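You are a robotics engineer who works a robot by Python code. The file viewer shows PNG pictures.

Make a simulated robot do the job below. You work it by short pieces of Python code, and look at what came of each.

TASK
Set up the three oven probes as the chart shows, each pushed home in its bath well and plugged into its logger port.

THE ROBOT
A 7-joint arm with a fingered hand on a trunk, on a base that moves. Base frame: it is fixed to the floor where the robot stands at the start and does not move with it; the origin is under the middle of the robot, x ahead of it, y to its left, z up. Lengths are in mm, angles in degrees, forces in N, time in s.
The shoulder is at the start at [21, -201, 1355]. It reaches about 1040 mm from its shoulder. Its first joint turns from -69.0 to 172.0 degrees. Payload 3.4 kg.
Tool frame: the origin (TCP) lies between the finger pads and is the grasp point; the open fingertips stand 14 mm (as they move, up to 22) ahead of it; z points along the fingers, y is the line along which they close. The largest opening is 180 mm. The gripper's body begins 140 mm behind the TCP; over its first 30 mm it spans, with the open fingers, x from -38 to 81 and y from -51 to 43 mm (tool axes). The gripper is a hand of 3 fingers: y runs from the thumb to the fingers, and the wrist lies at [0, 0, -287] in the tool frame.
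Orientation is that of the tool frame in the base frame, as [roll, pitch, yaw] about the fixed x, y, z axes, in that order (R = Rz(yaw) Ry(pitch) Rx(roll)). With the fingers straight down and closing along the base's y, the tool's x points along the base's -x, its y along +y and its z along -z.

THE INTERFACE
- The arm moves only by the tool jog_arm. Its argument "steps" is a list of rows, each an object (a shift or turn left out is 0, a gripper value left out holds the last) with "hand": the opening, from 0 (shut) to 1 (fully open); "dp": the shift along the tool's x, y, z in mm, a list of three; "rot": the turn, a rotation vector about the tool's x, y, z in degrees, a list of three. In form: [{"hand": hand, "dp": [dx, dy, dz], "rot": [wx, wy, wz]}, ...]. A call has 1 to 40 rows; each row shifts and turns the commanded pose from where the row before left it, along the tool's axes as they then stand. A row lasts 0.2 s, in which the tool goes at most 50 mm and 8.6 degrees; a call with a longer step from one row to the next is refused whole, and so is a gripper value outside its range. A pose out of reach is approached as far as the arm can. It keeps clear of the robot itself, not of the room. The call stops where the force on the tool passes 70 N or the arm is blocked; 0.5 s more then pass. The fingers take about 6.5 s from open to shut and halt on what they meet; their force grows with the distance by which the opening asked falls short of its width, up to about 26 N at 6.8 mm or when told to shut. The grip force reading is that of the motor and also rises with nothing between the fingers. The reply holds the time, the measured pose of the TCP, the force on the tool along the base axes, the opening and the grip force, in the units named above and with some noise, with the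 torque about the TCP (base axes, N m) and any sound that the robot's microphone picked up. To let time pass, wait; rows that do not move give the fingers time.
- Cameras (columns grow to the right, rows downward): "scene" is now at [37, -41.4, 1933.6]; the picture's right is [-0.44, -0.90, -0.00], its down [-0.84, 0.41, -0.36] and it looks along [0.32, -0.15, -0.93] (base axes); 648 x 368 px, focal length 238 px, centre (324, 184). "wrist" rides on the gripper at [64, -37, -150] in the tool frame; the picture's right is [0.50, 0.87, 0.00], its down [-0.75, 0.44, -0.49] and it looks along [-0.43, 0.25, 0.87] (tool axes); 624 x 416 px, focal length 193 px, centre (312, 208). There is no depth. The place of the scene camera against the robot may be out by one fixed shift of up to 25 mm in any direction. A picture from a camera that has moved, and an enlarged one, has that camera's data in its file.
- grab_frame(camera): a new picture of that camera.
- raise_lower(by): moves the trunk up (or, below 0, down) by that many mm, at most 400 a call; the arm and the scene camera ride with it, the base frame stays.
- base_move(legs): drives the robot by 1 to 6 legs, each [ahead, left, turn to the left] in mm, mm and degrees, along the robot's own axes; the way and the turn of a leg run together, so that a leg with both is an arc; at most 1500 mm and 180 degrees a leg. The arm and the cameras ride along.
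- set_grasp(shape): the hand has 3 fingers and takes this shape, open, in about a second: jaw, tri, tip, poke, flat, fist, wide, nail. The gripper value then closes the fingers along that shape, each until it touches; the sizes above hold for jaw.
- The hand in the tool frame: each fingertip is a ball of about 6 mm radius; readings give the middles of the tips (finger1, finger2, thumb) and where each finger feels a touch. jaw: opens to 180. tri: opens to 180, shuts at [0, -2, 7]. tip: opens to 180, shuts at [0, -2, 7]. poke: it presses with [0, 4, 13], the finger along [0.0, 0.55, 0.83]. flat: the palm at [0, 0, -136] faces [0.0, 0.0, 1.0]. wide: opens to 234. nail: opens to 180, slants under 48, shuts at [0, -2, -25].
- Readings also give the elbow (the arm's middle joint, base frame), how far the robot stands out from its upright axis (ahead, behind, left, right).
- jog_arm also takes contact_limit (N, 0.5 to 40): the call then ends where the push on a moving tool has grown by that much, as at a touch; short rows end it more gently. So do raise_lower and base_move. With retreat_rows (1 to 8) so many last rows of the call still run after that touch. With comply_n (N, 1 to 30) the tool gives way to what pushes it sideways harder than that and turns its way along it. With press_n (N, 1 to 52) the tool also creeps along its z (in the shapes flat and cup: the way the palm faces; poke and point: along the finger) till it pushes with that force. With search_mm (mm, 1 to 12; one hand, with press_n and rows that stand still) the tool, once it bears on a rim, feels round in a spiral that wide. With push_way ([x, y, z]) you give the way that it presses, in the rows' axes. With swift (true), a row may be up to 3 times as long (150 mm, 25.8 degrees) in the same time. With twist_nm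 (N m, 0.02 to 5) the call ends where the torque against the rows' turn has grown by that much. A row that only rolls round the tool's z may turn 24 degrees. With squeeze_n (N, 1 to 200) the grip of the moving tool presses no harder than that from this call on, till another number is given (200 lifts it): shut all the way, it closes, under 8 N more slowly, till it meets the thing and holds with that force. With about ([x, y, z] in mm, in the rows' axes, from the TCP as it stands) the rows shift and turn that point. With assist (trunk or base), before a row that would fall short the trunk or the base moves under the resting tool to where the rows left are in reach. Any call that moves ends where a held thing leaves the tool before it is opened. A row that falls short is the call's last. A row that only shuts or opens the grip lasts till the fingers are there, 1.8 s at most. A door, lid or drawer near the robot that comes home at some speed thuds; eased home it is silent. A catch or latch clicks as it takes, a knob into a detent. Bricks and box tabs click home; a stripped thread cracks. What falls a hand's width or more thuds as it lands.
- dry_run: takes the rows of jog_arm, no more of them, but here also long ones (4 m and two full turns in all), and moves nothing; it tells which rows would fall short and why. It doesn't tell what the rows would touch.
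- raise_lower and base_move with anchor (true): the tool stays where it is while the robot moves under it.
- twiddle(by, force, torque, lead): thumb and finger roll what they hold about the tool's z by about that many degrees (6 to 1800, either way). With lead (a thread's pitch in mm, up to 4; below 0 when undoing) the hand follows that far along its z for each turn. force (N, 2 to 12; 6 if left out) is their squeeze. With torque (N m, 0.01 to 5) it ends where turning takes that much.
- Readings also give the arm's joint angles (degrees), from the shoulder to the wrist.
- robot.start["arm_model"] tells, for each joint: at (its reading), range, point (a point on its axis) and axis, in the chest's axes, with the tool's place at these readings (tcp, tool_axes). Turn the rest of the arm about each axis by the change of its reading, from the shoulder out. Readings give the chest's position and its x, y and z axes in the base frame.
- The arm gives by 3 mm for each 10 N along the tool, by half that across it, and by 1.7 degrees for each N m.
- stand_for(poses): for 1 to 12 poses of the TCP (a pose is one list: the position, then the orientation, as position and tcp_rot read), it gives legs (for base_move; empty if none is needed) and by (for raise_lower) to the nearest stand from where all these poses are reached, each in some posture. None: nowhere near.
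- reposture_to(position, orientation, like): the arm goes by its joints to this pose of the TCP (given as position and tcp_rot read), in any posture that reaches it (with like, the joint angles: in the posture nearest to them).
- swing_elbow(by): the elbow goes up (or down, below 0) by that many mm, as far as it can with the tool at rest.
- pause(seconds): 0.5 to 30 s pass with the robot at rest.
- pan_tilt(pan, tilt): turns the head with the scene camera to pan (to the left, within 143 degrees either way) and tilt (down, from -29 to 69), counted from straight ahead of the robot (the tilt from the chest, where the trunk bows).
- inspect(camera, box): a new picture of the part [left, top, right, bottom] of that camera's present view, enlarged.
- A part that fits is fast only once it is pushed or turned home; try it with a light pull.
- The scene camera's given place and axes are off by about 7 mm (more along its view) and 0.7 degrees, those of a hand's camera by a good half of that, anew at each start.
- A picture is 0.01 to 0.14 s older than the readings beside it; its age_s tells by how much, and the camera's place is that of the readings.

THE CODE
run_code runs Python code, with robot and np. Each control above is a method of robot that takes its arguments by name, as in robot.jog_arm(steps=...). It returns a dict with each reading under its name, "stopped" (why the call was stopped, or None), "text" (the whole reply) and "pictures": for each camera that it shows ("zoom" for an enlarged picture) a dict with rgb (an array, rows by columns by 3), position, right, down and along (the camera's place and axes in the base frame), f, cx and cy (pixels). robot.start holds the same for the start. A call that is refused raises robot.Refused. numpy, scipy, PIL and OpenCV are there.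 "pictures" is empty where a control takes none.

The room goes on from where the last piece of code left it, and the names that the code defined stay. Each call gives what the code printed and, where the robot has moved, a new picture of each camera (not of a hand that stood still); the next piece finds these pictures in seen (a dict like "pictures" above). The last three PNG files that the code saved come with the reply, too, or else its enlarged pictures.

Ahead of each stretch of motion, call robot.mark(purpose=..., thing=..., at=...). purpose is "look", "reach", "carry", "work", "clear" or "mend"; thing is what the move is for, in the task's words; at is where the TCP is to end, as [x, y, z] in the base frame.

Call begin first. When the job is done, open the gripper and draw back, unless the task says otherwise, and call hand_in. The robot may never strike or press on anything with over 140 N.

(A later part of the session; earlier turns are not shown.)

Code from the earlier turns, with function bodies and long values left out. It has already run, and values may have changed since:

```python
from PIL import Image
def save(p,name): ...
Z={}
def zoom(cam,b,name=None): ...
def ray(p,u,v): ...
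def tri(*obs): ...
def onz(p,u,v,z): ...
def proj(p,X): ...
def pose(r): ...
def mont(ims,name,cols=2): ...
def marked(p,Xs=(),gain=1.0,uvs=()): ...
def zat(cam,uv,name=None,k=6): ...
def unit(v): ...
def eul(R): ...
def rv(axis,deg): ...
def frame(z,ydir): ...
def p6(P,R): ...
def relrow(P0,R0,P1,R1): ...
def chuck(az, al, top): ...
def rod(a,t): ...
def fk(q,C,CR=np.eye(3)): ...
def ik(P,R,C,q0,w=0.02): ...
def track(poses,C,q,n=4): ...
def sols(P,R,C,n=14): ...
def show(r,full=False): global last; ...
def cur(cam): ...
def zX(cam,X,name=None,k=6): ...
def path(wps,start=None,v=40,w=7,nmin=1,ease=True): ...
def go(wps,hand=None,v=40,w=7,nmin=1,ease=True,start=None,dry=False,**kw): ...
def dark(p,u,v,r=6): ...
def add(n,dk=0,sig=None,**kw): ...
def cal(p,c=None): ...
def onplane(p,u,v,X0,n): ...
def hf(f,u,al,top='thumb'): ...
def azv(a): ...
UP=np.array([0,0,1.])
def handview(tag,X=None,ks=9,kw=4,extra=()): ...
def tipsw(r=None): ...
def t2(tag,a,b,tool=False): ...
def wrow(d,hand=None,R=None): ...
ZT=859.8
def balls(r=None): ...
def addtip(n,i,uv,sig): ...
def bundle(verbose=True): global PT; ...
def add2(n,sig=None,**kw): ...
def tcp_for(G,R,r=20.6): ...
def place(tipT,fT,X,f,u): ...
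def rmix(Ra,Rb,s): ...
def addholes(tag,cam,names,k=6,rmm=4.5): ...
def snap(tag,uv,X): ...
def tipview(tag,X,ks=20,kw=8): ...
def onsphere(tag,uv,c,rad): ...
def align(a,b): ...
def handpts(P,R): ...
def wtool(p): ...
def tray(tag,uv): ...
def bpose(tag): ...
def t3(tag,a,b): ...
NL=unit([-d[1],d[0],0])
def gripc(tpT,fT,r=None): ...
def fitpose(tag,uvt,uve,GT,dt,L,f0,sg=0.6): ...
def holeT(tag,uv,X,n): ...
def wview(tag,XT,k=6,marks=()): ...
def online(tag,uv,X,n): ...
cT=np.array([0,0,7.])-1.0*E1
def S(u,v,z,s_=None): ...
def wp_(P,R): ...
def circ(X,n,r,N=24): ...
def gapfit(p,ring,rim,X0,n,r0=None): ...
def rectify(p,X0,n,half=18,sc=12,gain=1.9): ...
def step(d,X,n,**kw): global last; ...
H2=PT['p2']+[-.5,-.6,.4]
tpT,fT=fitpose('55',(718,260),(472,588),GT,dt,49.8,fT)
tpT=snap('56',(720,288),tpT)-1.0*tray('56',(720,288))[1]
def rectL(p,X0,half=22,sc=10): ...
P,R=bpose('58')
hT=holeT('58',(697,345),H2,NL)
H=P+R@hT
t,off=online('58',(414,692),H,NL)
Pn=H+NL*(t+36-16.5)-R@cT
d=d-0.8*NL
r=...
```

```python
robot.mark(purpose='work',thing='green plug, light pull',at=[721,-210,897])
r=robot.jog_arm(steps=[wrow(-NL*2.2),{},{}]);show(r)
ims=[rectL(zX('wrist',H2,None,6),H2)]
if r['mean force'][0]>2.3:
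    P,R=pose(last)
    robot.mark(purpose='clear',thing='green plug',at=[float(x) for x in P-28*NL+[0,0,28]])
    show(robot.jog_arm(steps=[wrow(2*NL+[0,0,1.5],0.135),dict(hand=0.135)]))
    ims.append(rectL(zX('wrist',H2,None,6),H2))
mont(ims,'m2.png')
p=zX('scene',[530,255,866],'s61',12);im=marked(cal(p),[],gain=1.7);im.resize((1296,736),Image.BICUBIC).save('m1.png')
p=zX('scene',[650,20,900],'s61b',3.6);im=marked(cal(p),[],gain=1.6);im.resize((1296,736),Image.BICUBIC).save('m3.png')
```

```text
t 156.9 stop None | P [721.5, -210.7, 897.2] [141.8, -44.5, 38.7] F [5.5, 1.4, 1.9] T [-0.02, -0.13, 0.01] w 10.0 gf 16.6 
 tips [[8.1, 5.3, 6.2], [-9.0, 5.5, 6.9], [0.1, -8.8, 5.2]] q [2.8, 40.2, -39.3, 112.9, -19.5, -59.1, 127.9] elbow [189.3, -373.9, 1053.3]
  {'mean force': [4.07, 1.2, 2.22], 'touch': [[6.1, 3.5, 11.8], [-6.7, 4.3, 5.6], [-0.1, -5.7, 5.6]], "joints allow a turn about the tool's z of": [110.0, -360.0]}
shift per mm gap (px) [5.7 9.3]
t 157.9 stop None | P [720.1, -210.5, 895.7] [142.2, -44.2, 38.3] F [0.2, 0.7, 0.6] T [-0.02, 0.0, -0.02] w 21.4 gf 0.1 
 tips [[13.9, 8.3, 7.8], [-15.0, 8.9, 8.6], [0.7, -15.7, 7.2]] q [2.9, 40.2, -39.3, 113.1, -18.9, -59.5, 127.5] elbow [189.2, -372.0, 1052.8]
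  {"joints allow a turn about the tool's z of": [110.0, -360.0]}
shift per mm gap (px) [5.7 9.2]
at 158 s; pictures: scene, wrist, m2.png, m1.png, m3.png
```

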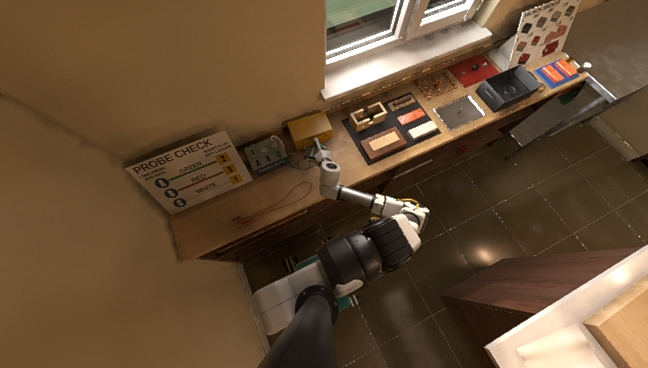

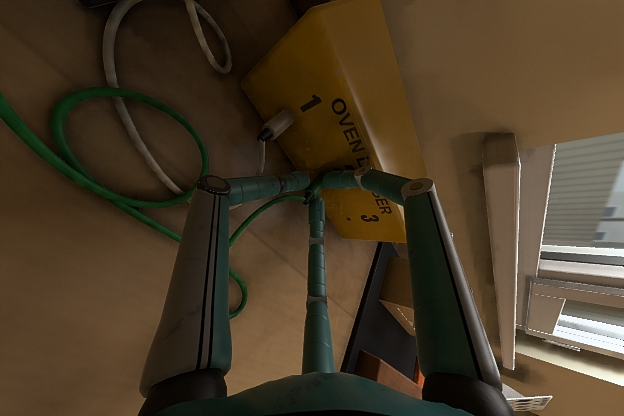

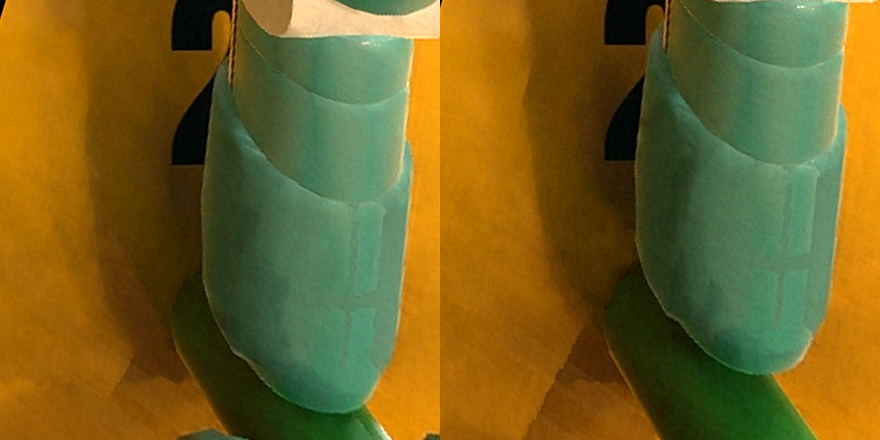

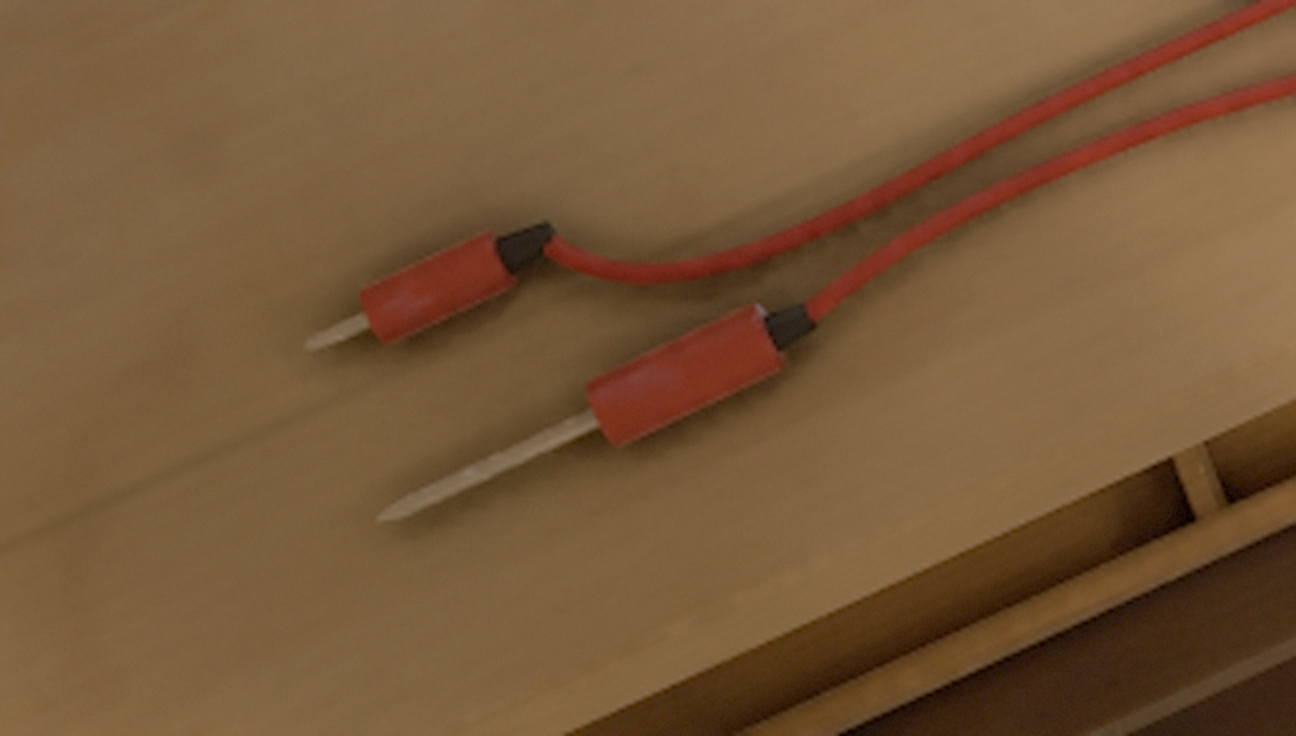

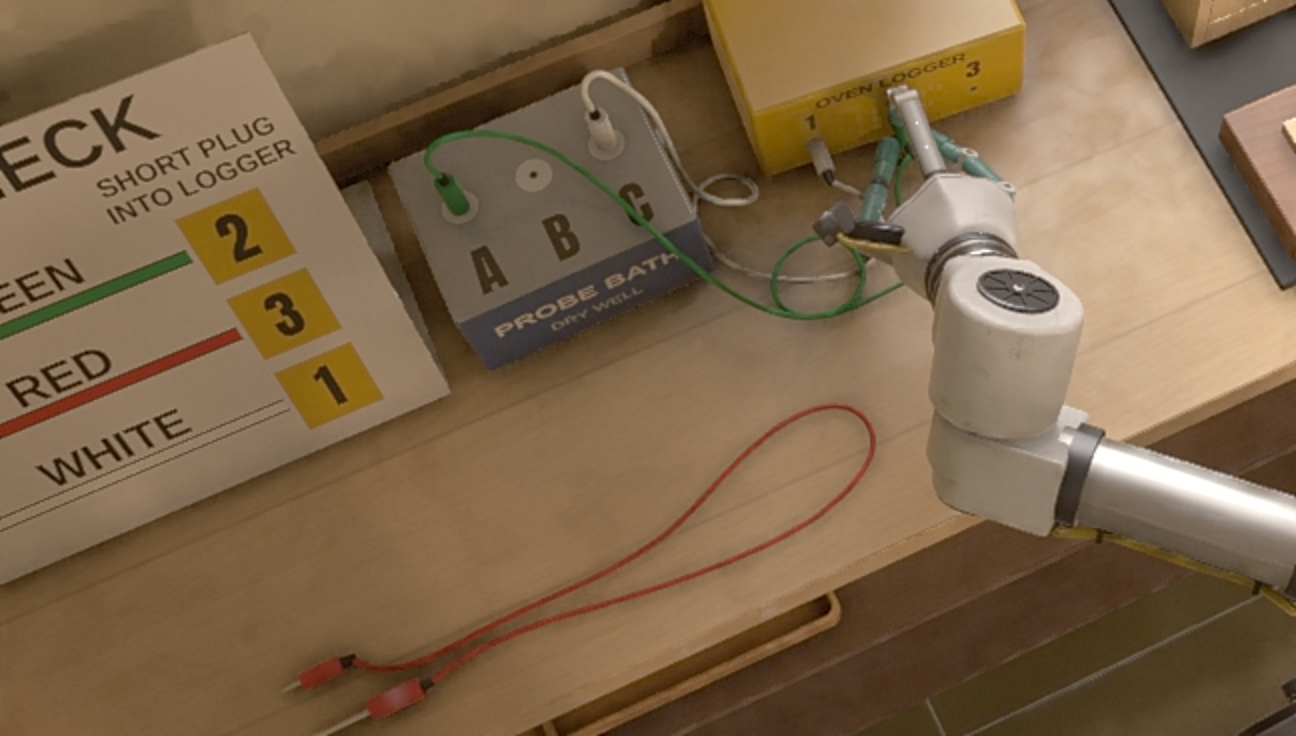

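```python
s=cal(Z['s61']);tp,ex,F0=S(375,522,867),S(812,314,867),S(602,416,867);fw=unit(tp-ex);print(tp,ex,F0,np.degrees(np.arctan2(fw[1],fw[0])))
print('red cord',np.array([S(u_,v,z) for u_,v,z in [(550,248,866),(590,266,865),(650,274,863),(720,264,862),(800,236,862),(900,190,862)]])[:,:2].round(0).tolist())
AL=37;Rw=hf(fw,UP,AL,'f1');Gw=F0.copy();Gw[2]=ZT+7.4;Pg=tcp_for(Gw,Rw,19.3)
P,R=pose(last);R0=R
robot.mark(purpose='reach',thing='red probe',at=[float(x) for x in Pg-15*fw])
r=go([(P-26*NL+[0,0,28],R),([635,-130,965],rmix(R,Rw,.22)),([585,10,975],rmix(R,Rw,.48))],hand=0.14,v=34,w=7)
a=[zX('scene',[765,25,975],'s62',8),zX('wrist',[765,25,975],'w62',4)]
for p,n in zip(a,['m1.png','m2.png']):
    im=marked(cal(p),[PT['B']+[0,0,h] for h in (0,15,30,45,60)],gain=1.7);im.resize((im.width*2,im.height*2),Image.BICUBIC).save(n)
```

```text
[508.4 307.8 867. ] [510.1 220.4 867. ] [508.9 262.8 867. ] 91.14143151137868
red cord [[544.0, 262.0], [538.0, 256.0], [532.0, 247.0], [529.0, 234.0], [527.0, 218.0], [527.0, 198.0]]
t 160.5 stop None | P [585.7, 9.4, 974.4] [144.2, -43.3, 85.0] F [0.2, 0.5, 1.1] T [0.0, 0.01, -0.03] w 25.6 gf 0.0 
 tips [[17.1, 9.9, 8.1], [-16.6, 10.1, 7.9], [0.3, -19.1, 6.4]] q [9.6, 53.7, -56.6, 139.2, 2.1, -49.3, 100.2] elbow [206.0, -434.3, 1115.2]
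  {"joints allow a turn about the tool's z of": [140.0, -340.0]}
at 161 s; pictures: scene, wrist, m1.png, m2.png
```

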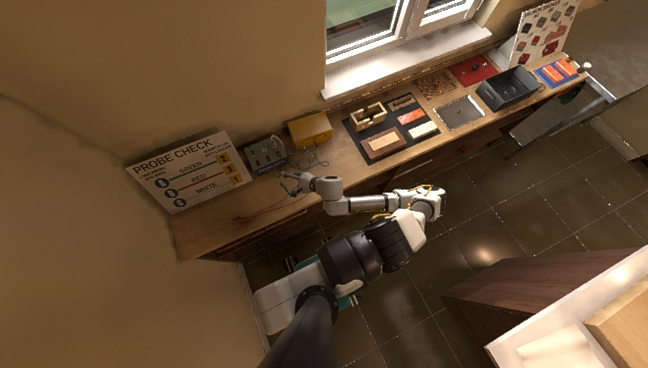

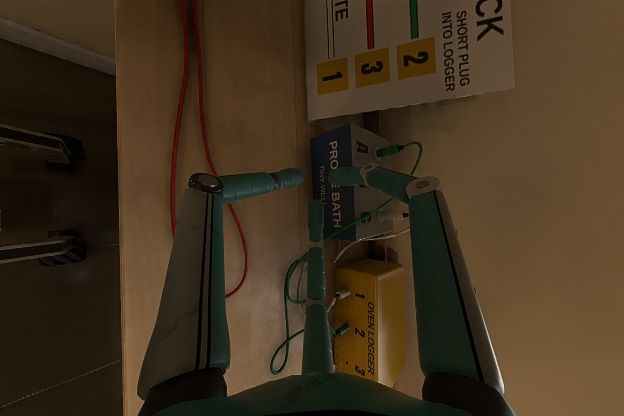

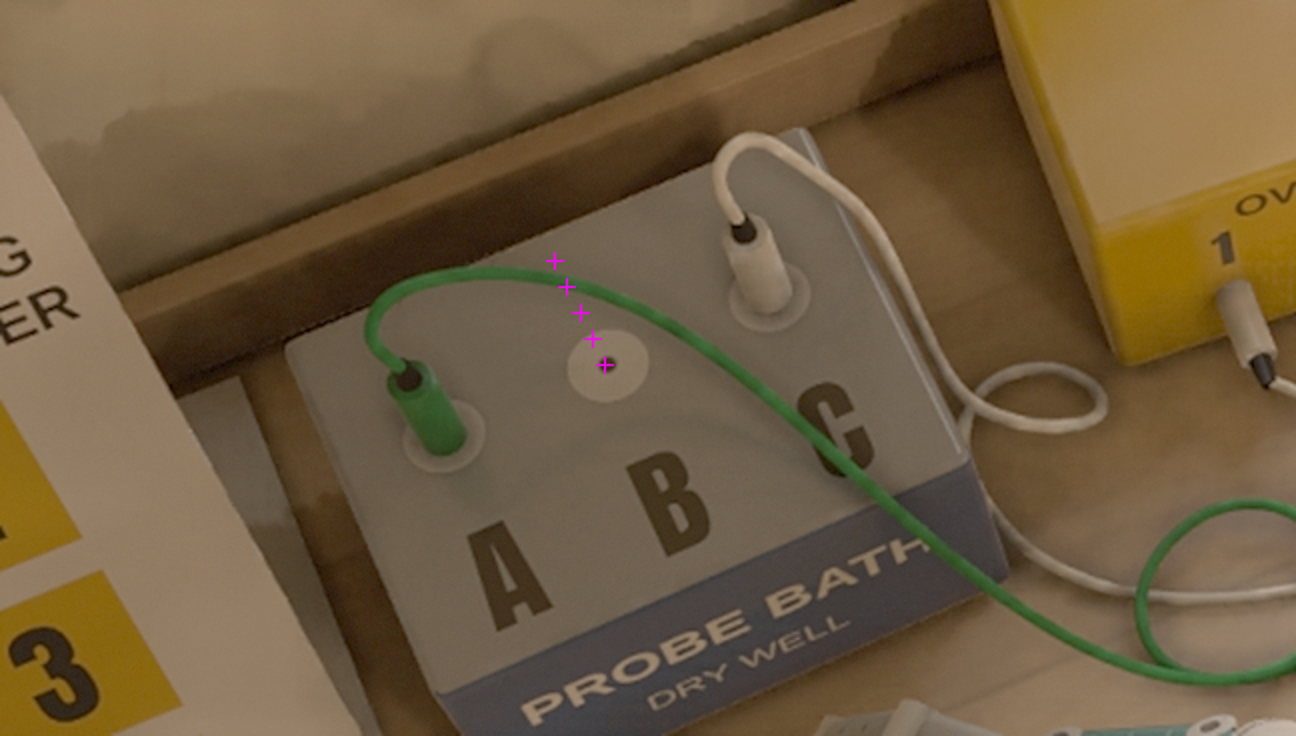

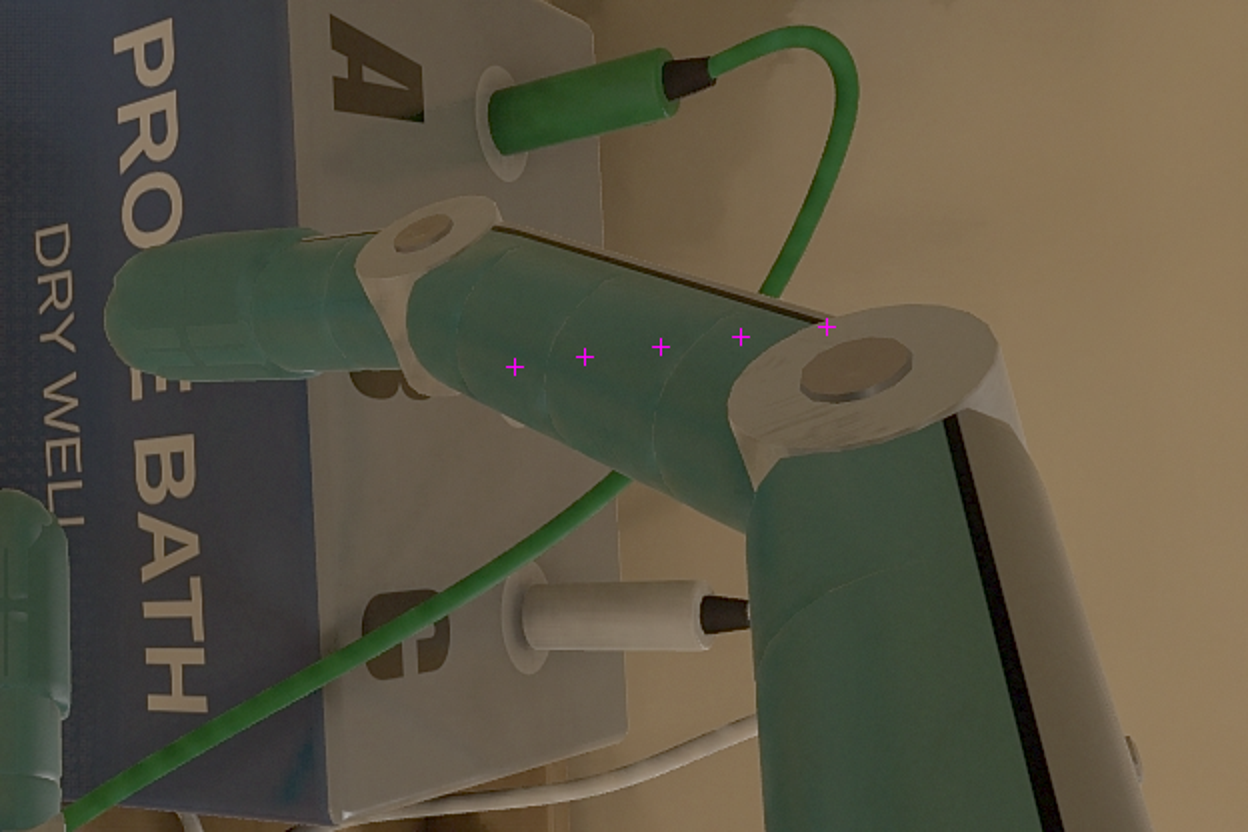

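```python
from scipy.interpolate import splprep,splev
def curve3(pa,ua,pb,ub):
    tck,_=splprep(np.array(ua,float).T/2,s=0);A=np.array(splev(np.linspace(0,1,400),tck)).T;pa,pb=cal(pa),cal(pb);out=[]
    for uv in ub:
        c=[tri((pa,*a),(pb,uv[0]/2,uv[1]/2)) for a in A];i=int(np.argmin([x[1][0] for x in c]));out.append(c[i][0]);print(c[i])
    return np.array(out)
GC=curve3(Z['s62'],[(372,322),(400,290),(480,273),(560,281),(640,310),(720,360),(800,425),(880,495),(960,563)],Z['w62'],[(838,135),(808,212),(770,290),(620,478),(545,537),(440,605),(325,670),(200,742)])
mont([rectify(zX('wrist',PT[k],None,6),PT[k],UP) for k in 'AC'],'m0.png')
P,R=pose(last)
r=go([([530,190,945],rmix(R0,Rw,.88)),(Pg+[0,0,18],Rw)],v=34,w=7)
handview('63',X=Gw+[0,0,8],ks=11,kw=4,extra=[tp,ex]);print(Pg)
```

```text
(array([ 786.6,   70.6, 1004.8]), [0.0, 0.0])
(array([787.1,  57.4, 998.9]), [0.1, 0.1])
(array([783.3,  42.9, 992.8]), [0.0, 0.0])
(array([753.6,   7.4, 974.6]), [0.0, 0.0])
(array([735.8,  -3.3, 967.8]), [0.0, 0.0])
(array([714.2, -14.7, 958.1]), [0.0, 0.0])
(array([696.4, -25. , 945.5]), [0.1, 0.1])
(array([678. , -36.3, 932. ]), [0.1, 0.1])
tan 2.21
tan 2.13
t 163.6 stop None | P [507.6, 263.9, 895.2] [146.2, -43.7, 134.7] F [-0.8, -0.4, 0.2] T [-0.01, 0.0, 0.0] w 25.6 gf 0.1 
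 tips [[17.1, 9.9, 8.1], [-16.6, 10.1, 7.9], [0.3, -19.1, 6.4]] q [43.4, 30.7, -86.6, 116.8, 52.2, -36.7, 50.4] elbow [388.7, -303.9, 1105.5]
  {"joints allow a turn about the tool's z of": [160.0, -360.0]}
[508.9 262.8 879.2]
at 164 s; pictures: scene, wrist, m0.png, m1.png, m2.png
```

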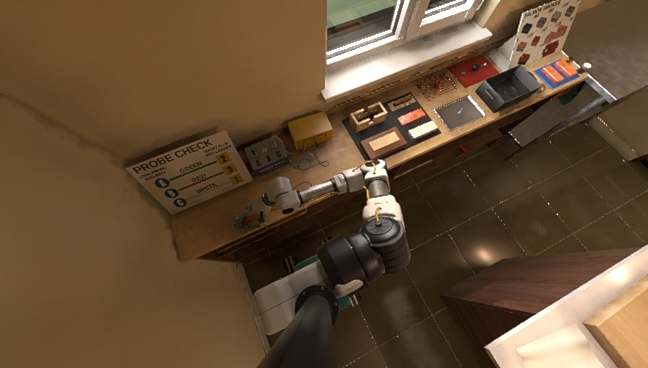

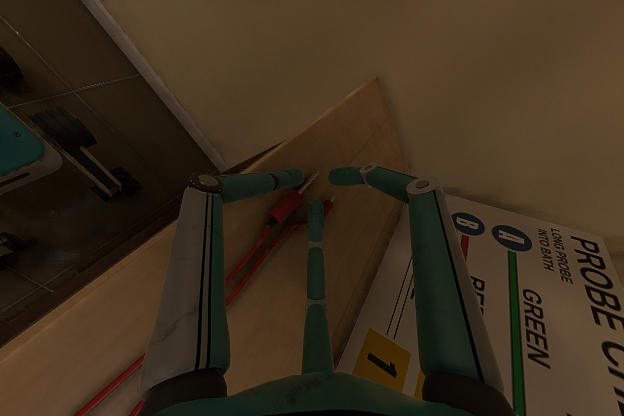

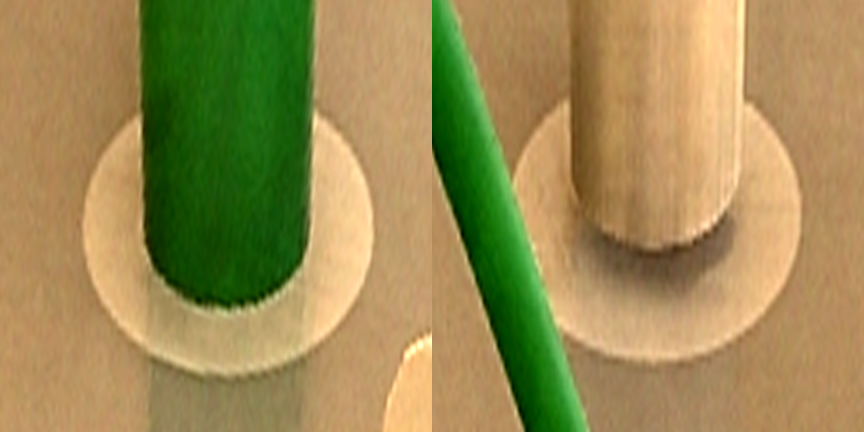

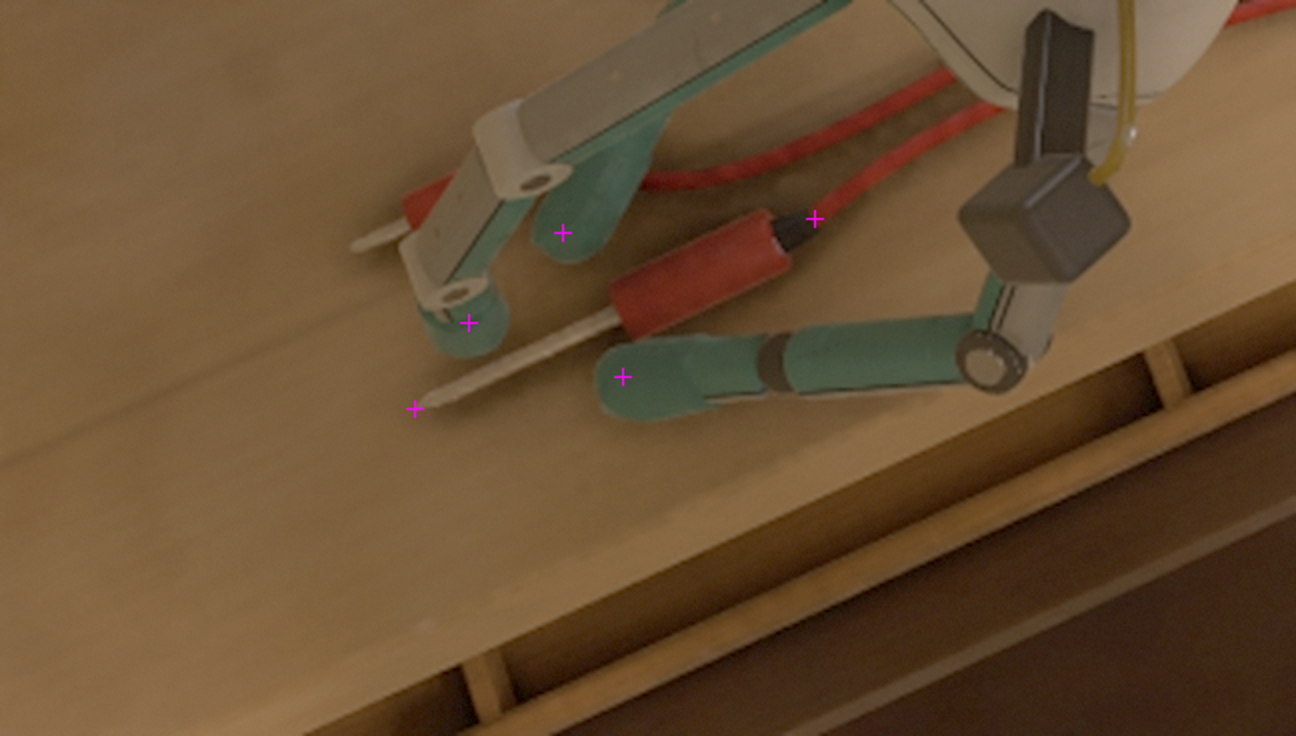

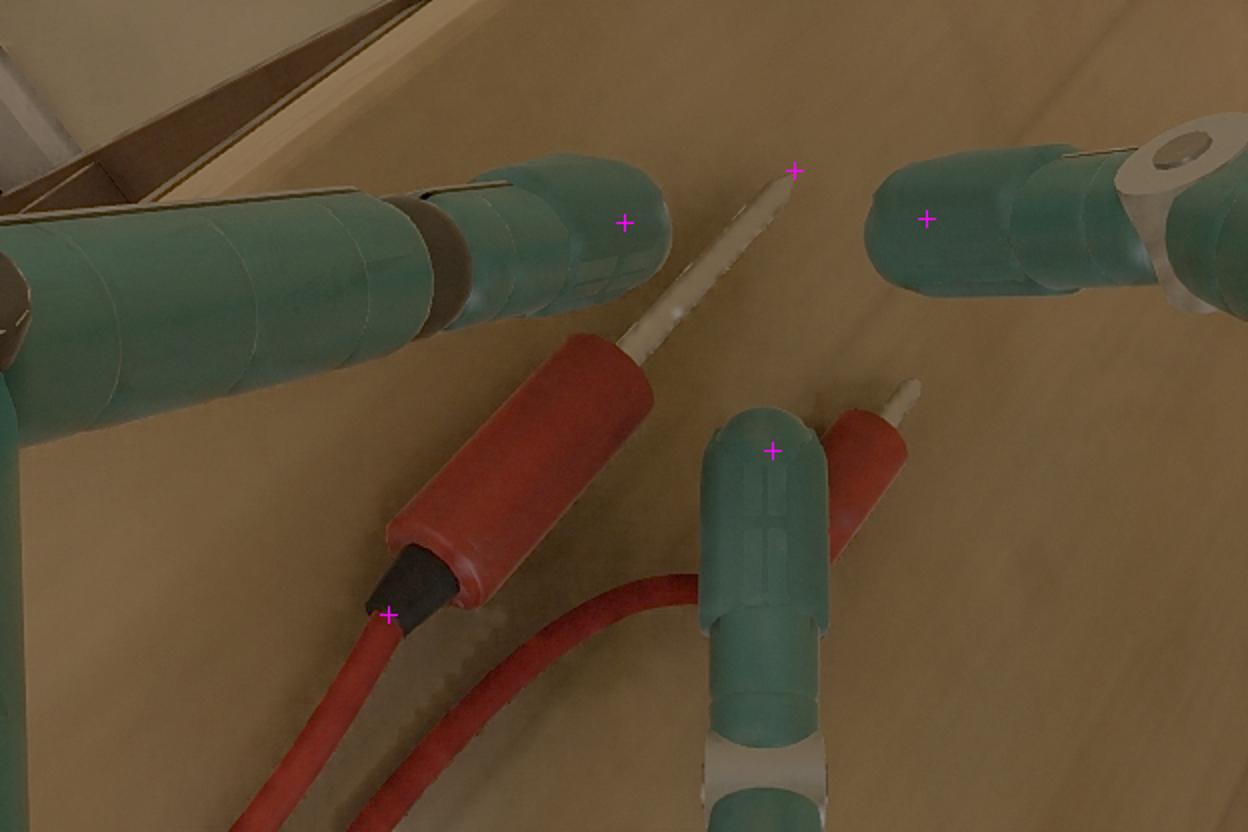

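```python
P,R=bpose('63');Pg=tcp_for(Gw,Rw,18)
print(P,Pg)
rows=path([(Pg+[0,0,6],Rw),(Pg+[0,0,.5]-2*fw,Rw),(Pg-14*fw,Rw),(Pg-15*fw+[0,0,-3.5],Rw)],start=(P,R),v=4.5,ease=False);rows[0]['hand']=0.122
r=robot.jog_arm(steps=rows,contact_limit=9)
print(r['text'])
import inspect as _i
```

```text
[507.4 263.  895. ] [508.9 262.4 878.7]
clock: 165.8
position: [509.4, 250.0, 877.9]
tcp_rot: [146.6, -43.6, 135.0]
contact_force: [-0.9, -0.1, 3.1]
torque: [0.02, 0.05, -0.02]
grip_width: 22.1
grip_force: 0.0
shape: jaw
fingertips: [[15.0, 8.3, 7.5], [-14.5, 9.6, 6.6], [0.5, -15.7, 7.1]]
touch: [-, -, [-3.6, -18.0, 13.9]]
joint angles: [43.6, 32.0, -87.5, 115.2, 55.5, -34.7, 46.5]
elbow: [388.5, -314.6, 1109.6]
joints allow a turn about the tool's z of: [170.0, -360.0]
trunk travel left (down, up): [-463.0, 80.0]
robot x, y, heading: [129.8, 58.6, -0.1]
stands out: [445.0, 283.0, 263.0, 447.0]
chest position: [134.1, 55.9, 1357.6]
chest axes: [[1.0, 0.0001, -0.0053], [-0.0001, 1.0, 0.0032], [0.0053, -0.0031, 1.0]]
head pan, tilt: [-26.0, 68.8]
at 166 s; pictures: scene, wrist
```

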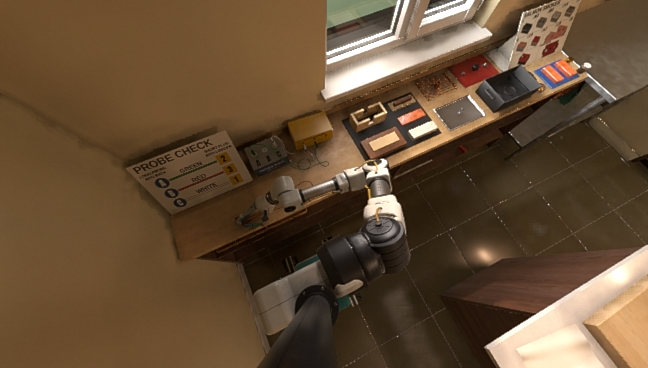

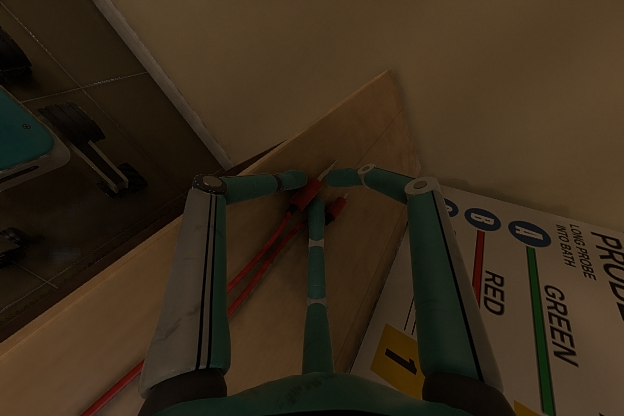

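```python
show(r);print(tipsw());handview('64')
```

```text
t 165.8 stop None | P [509.4, 250.0, 877.9] [146.6, -43.6, 135.0] F [-0.9, -0.1, 3.1] T [0.02, 0.05, -0.02] w 22.1 gf 0.0 
 tips [[15.0, 8.3, 7.5], [-14.5, 9.6, 6.6], [0.5, -15.7, 7.1]] q [43.6, 32.0, -87.5, 115.2, 55.5, -34.7, 46.5] elbow [388.5, -314.6, 1109.6]
  {'touch': [None, None, [-3.6, -18.0, 13.9]], "joints allow a turn about the tool's z of": [170.0, -360.0]}
[array([508.7, 266.3, 887. ]), array([525. , 250.9, 867.7]), array([495.5, 250.9, 867.7])]
at 166 s; pictures: m1.png, m2.png
```

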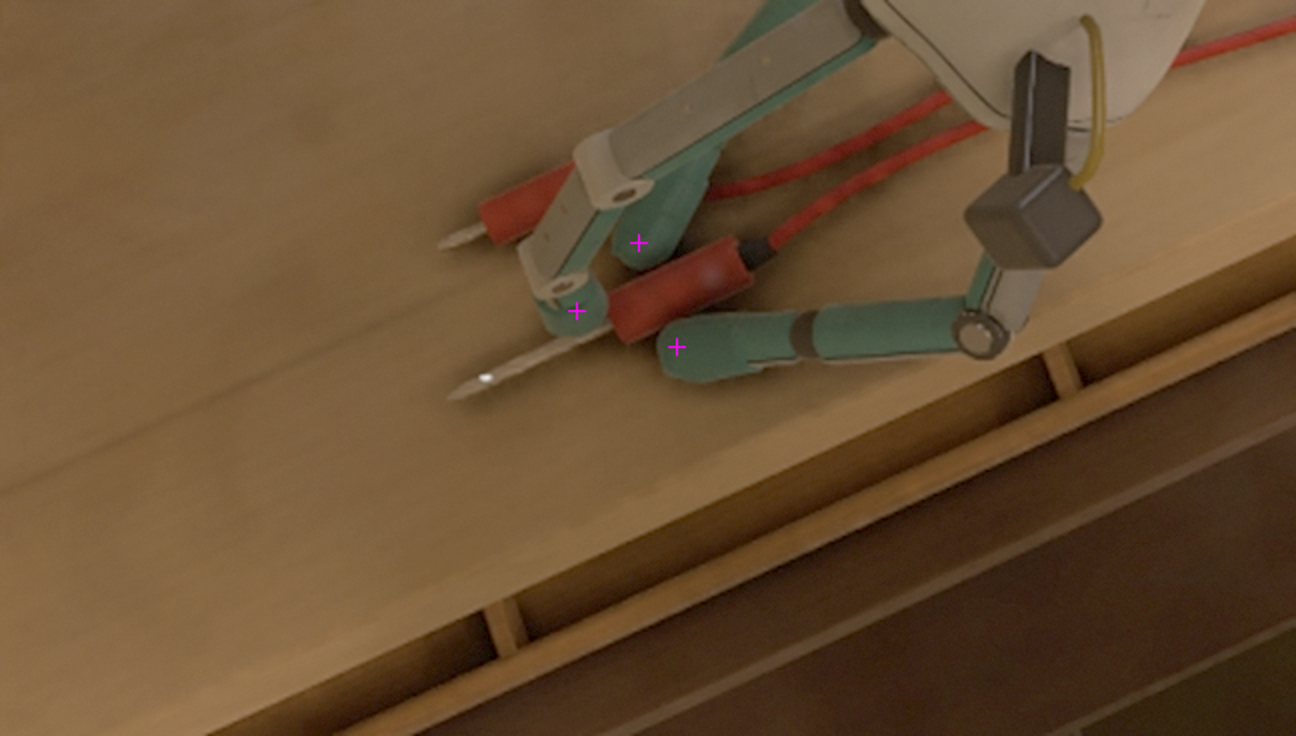

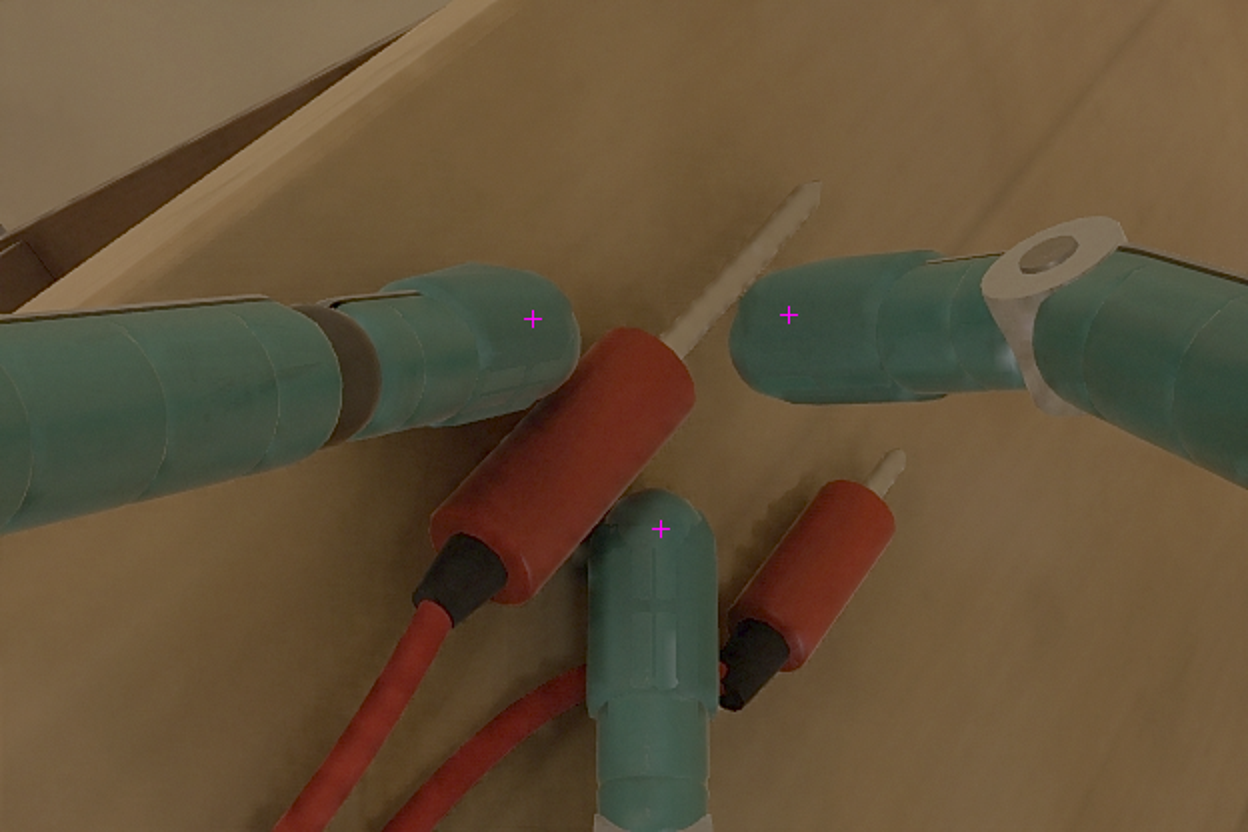

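```python
r=robot.jog_arm(steps=[wrow(np.array([0,0,-1.2])-2*fw),wrow([0,0,-1.2],0.1),wrow([0,0,-.5],0.08),dict(hand=0.05),{}],squeeze_n=3.5);show(r);print(tipsw());handview('65')
```

```text
t 167.6 stop None | P [508.8, 245.4, 875.2] [146.6, -43.7, 135.0] F [-1.0, 0.0, 5.6] T [0.02, 0.04, 0.02] w 14.9 gf 3.6 
 tips [[8.1, 3.8, 5.2], [-9.8, 8.9, 7.4], [-0.1, -12.2, 5.4]] q [43.5, 32.3, -87.7, 115.1, 55.9, -34.3, 46.0] elbow [385.2, -317.2, 1108.1]
  {'mean force': [-1.65, -0.27, 5.31], 'touch': [[3.8, 1.9, 8.5], [-7.9, 5.3, 6.5], [-2.9, -10.6, 10.5]], "joints allow a turn about the tool's z of": [170.0, -360.0]}
[array([507.8, 254.9, 879.2]), array([521.3, 249.1, 867.5]), array([498.3, 245.7, 867. ])]
at 168 s; pictures: scene, wrist, m1.png, m2.png
```

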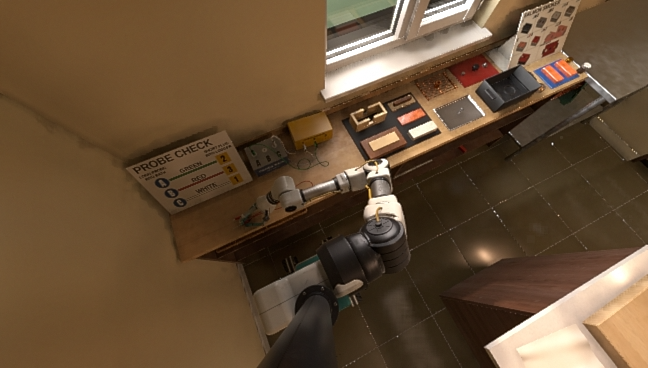

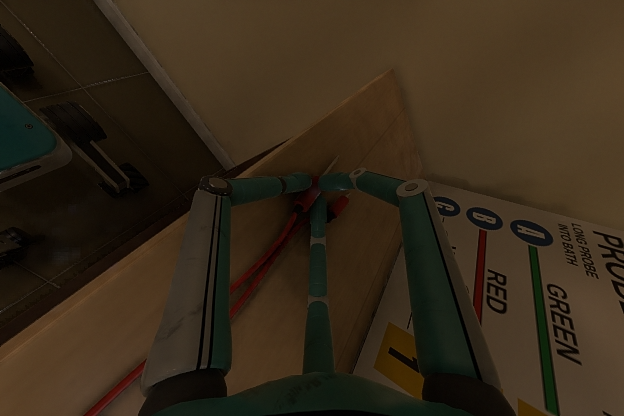

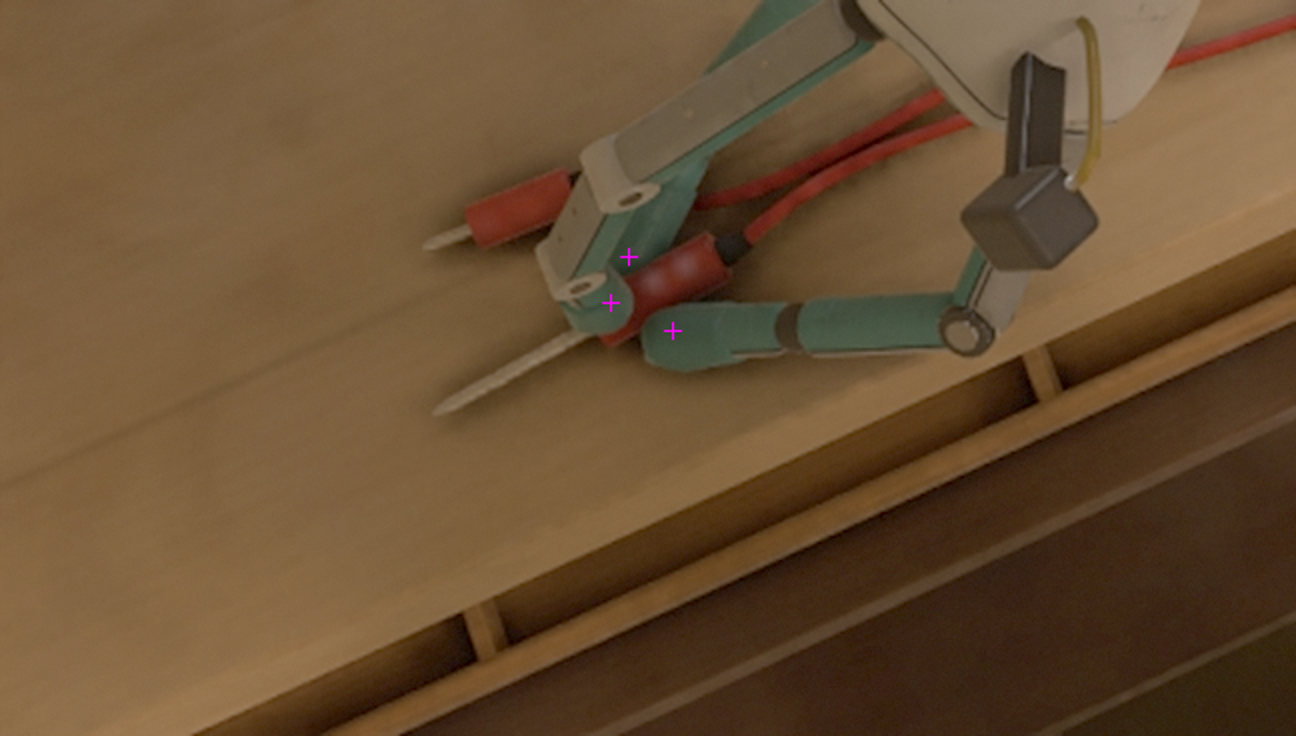

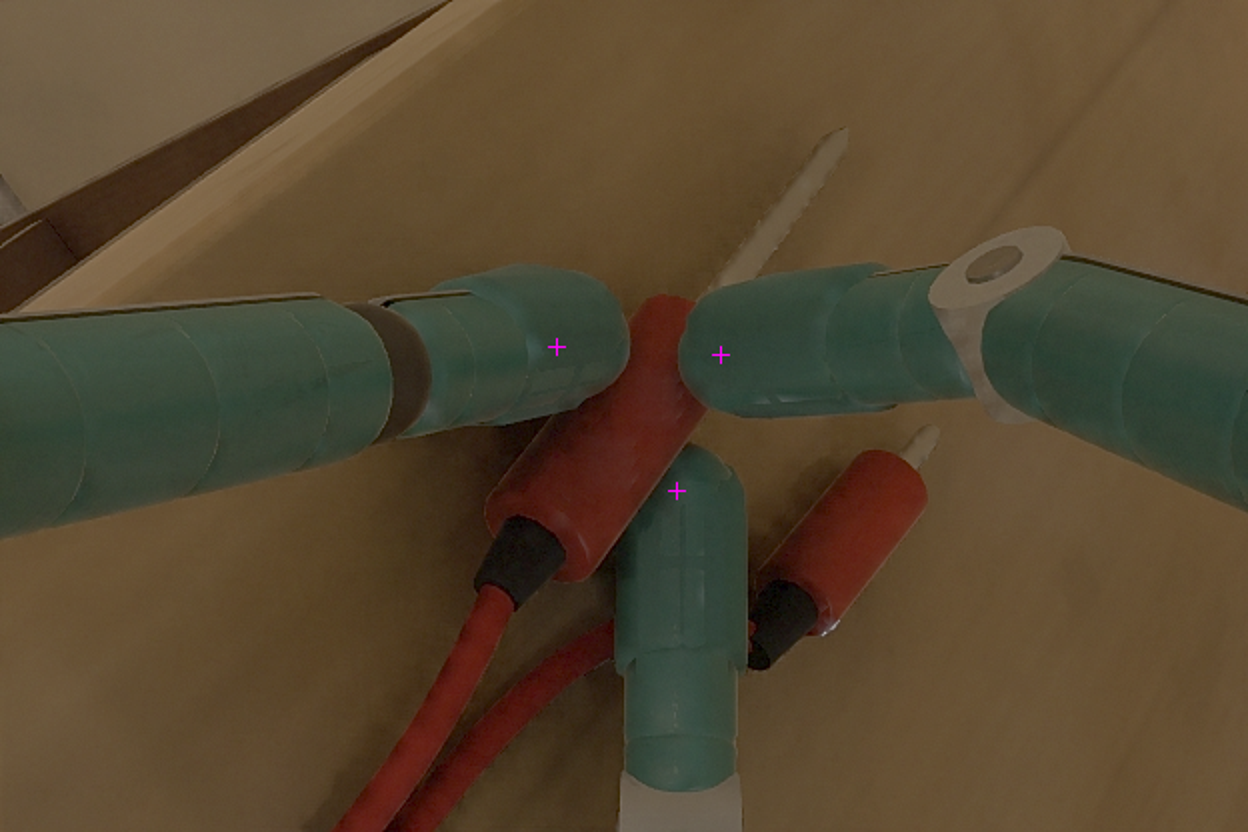

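```python
robot.mark(purpose='carry',thing='red probe',at=[float(x) for x in PT['B']+[0,0,60]])
P,R=pose(last)
go([(P+[0,0,14],R),(P+[4,-4,34],R)],v=8);handview('66')
```

```text
t 169.4 stop None | P [513.9, 242.0, 907.5] [146.9, -43.7, 134.8] F [-0.5, 0.3, 0.3] T [-0.02, -0.01, 0.01] w 14.4 gf 2.8 
 tips [[7.1, 4.2, 4.9], [-9.1, 8.8, 6.9], [0.3, -12.6, 6.6]] q [46.4, 33.6, -87.2, 118.7, 56.7, -36.4, 48.9] elbow [396.9, -325.7, 1125.1]
  {'touch': [[3.1, 2.0, 7.7], [-8.7, 3.9, 6.6], [-1.2, -8.7, 6.7]], "joints allow a turn about the tool's z of": [160.0, -360.0]}
at 169 s; pictures: scene, wrist, m1.png, m2.png
```

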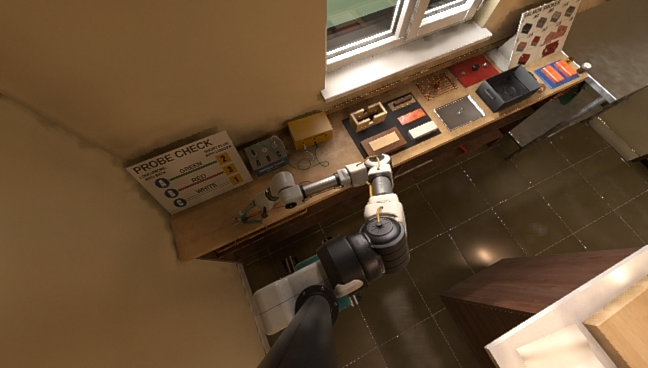

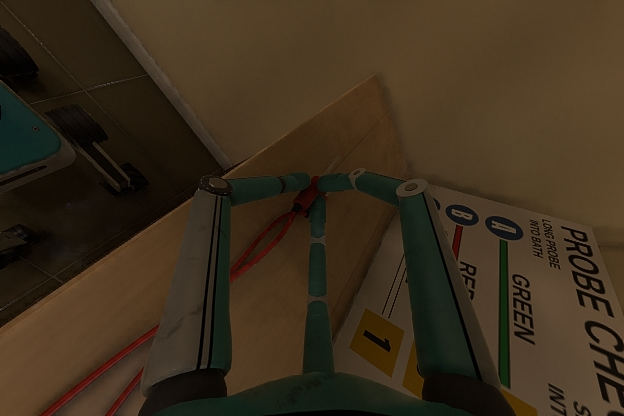

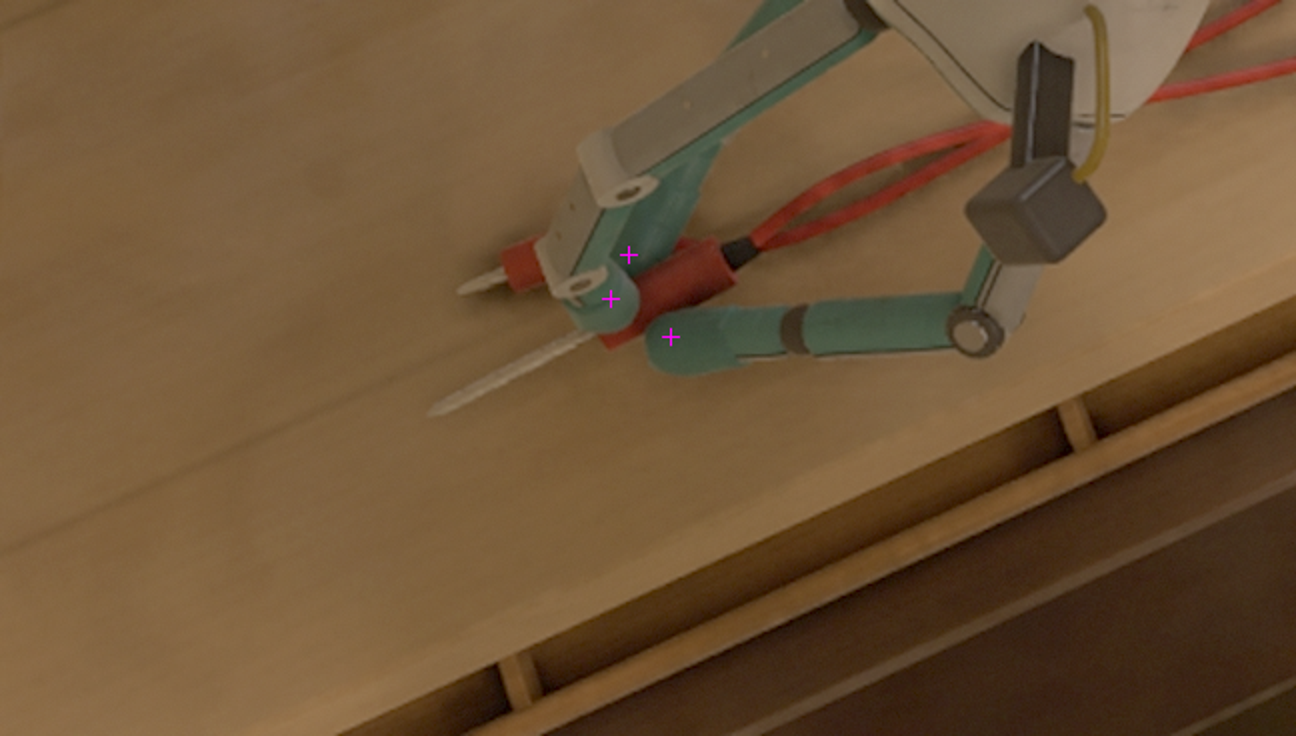

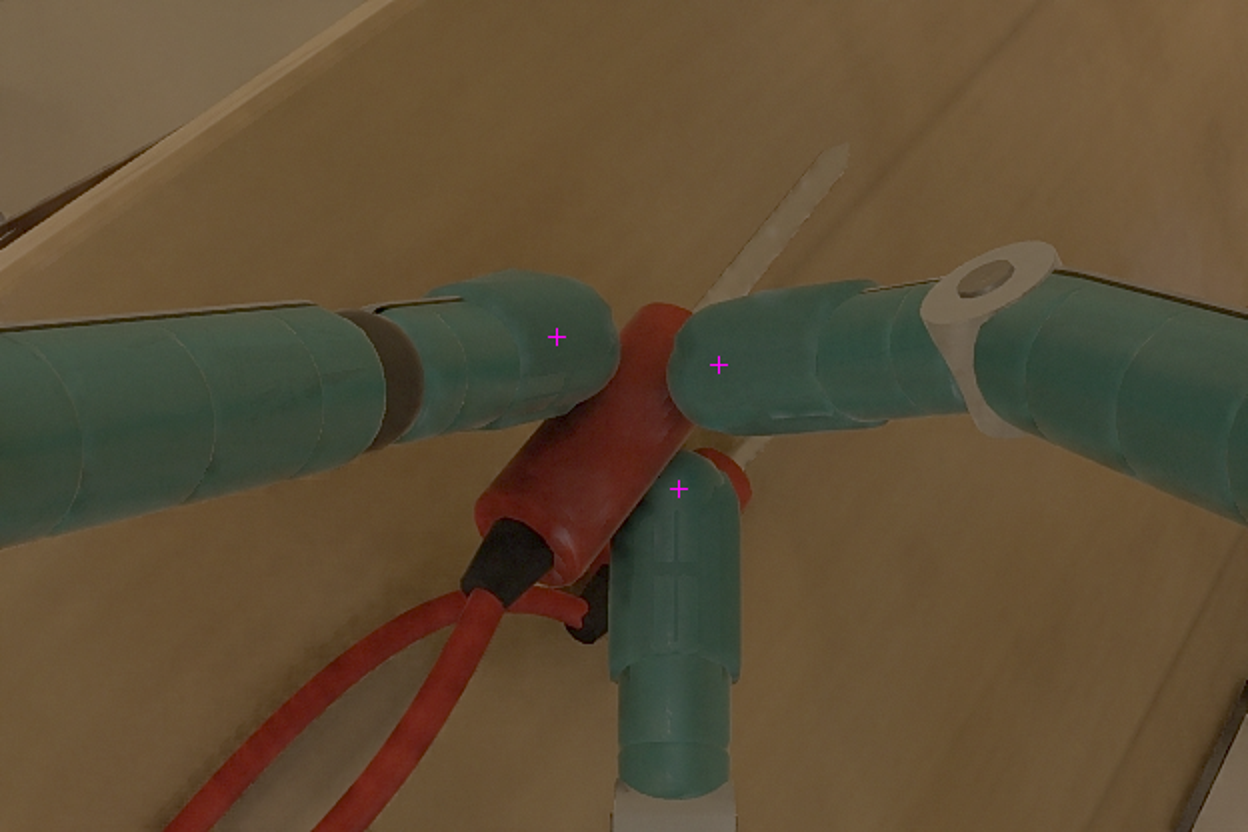

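```python
tpT=t3('66',(428,415),(848,143));exT=t3('66',(755,246),(485,596))
fT=unit(tpT-exT);GT=gripc(tpT,fT);dt=np.linalg.norm(tpT-GT);print(np.linalg.norm(tpT-exT),fT,GT,dt,np.degrees(np.arccos(fT[2])))
for X,k,n in [((640,0,880),3,'a.png'),(PT['B']+[-10,0,10],10,'b.png')]:
    p=zX('scene',np.array(X,float),'s66'+n[0],k);im=marked(cal(p),[PT['B']],gain=1.8);im.resize((im.width*2,im.height*2),Image.BICUBIC).save(n)
```

```text
tool [27.4 14.1 53.4] world [511.4 303.2 899.5] [0.7, 0.7]
tool [-20.5  -8.8 -14.9] world [517.5 216.9 898.7] [1.1, 1.1]
86.50266821807818 [0.6 0.3 0.8] [-5.4 -1.6  6.7] 59.19067429139303 37.89098287619486
at 169 s; pictures: a.png, b.png
```

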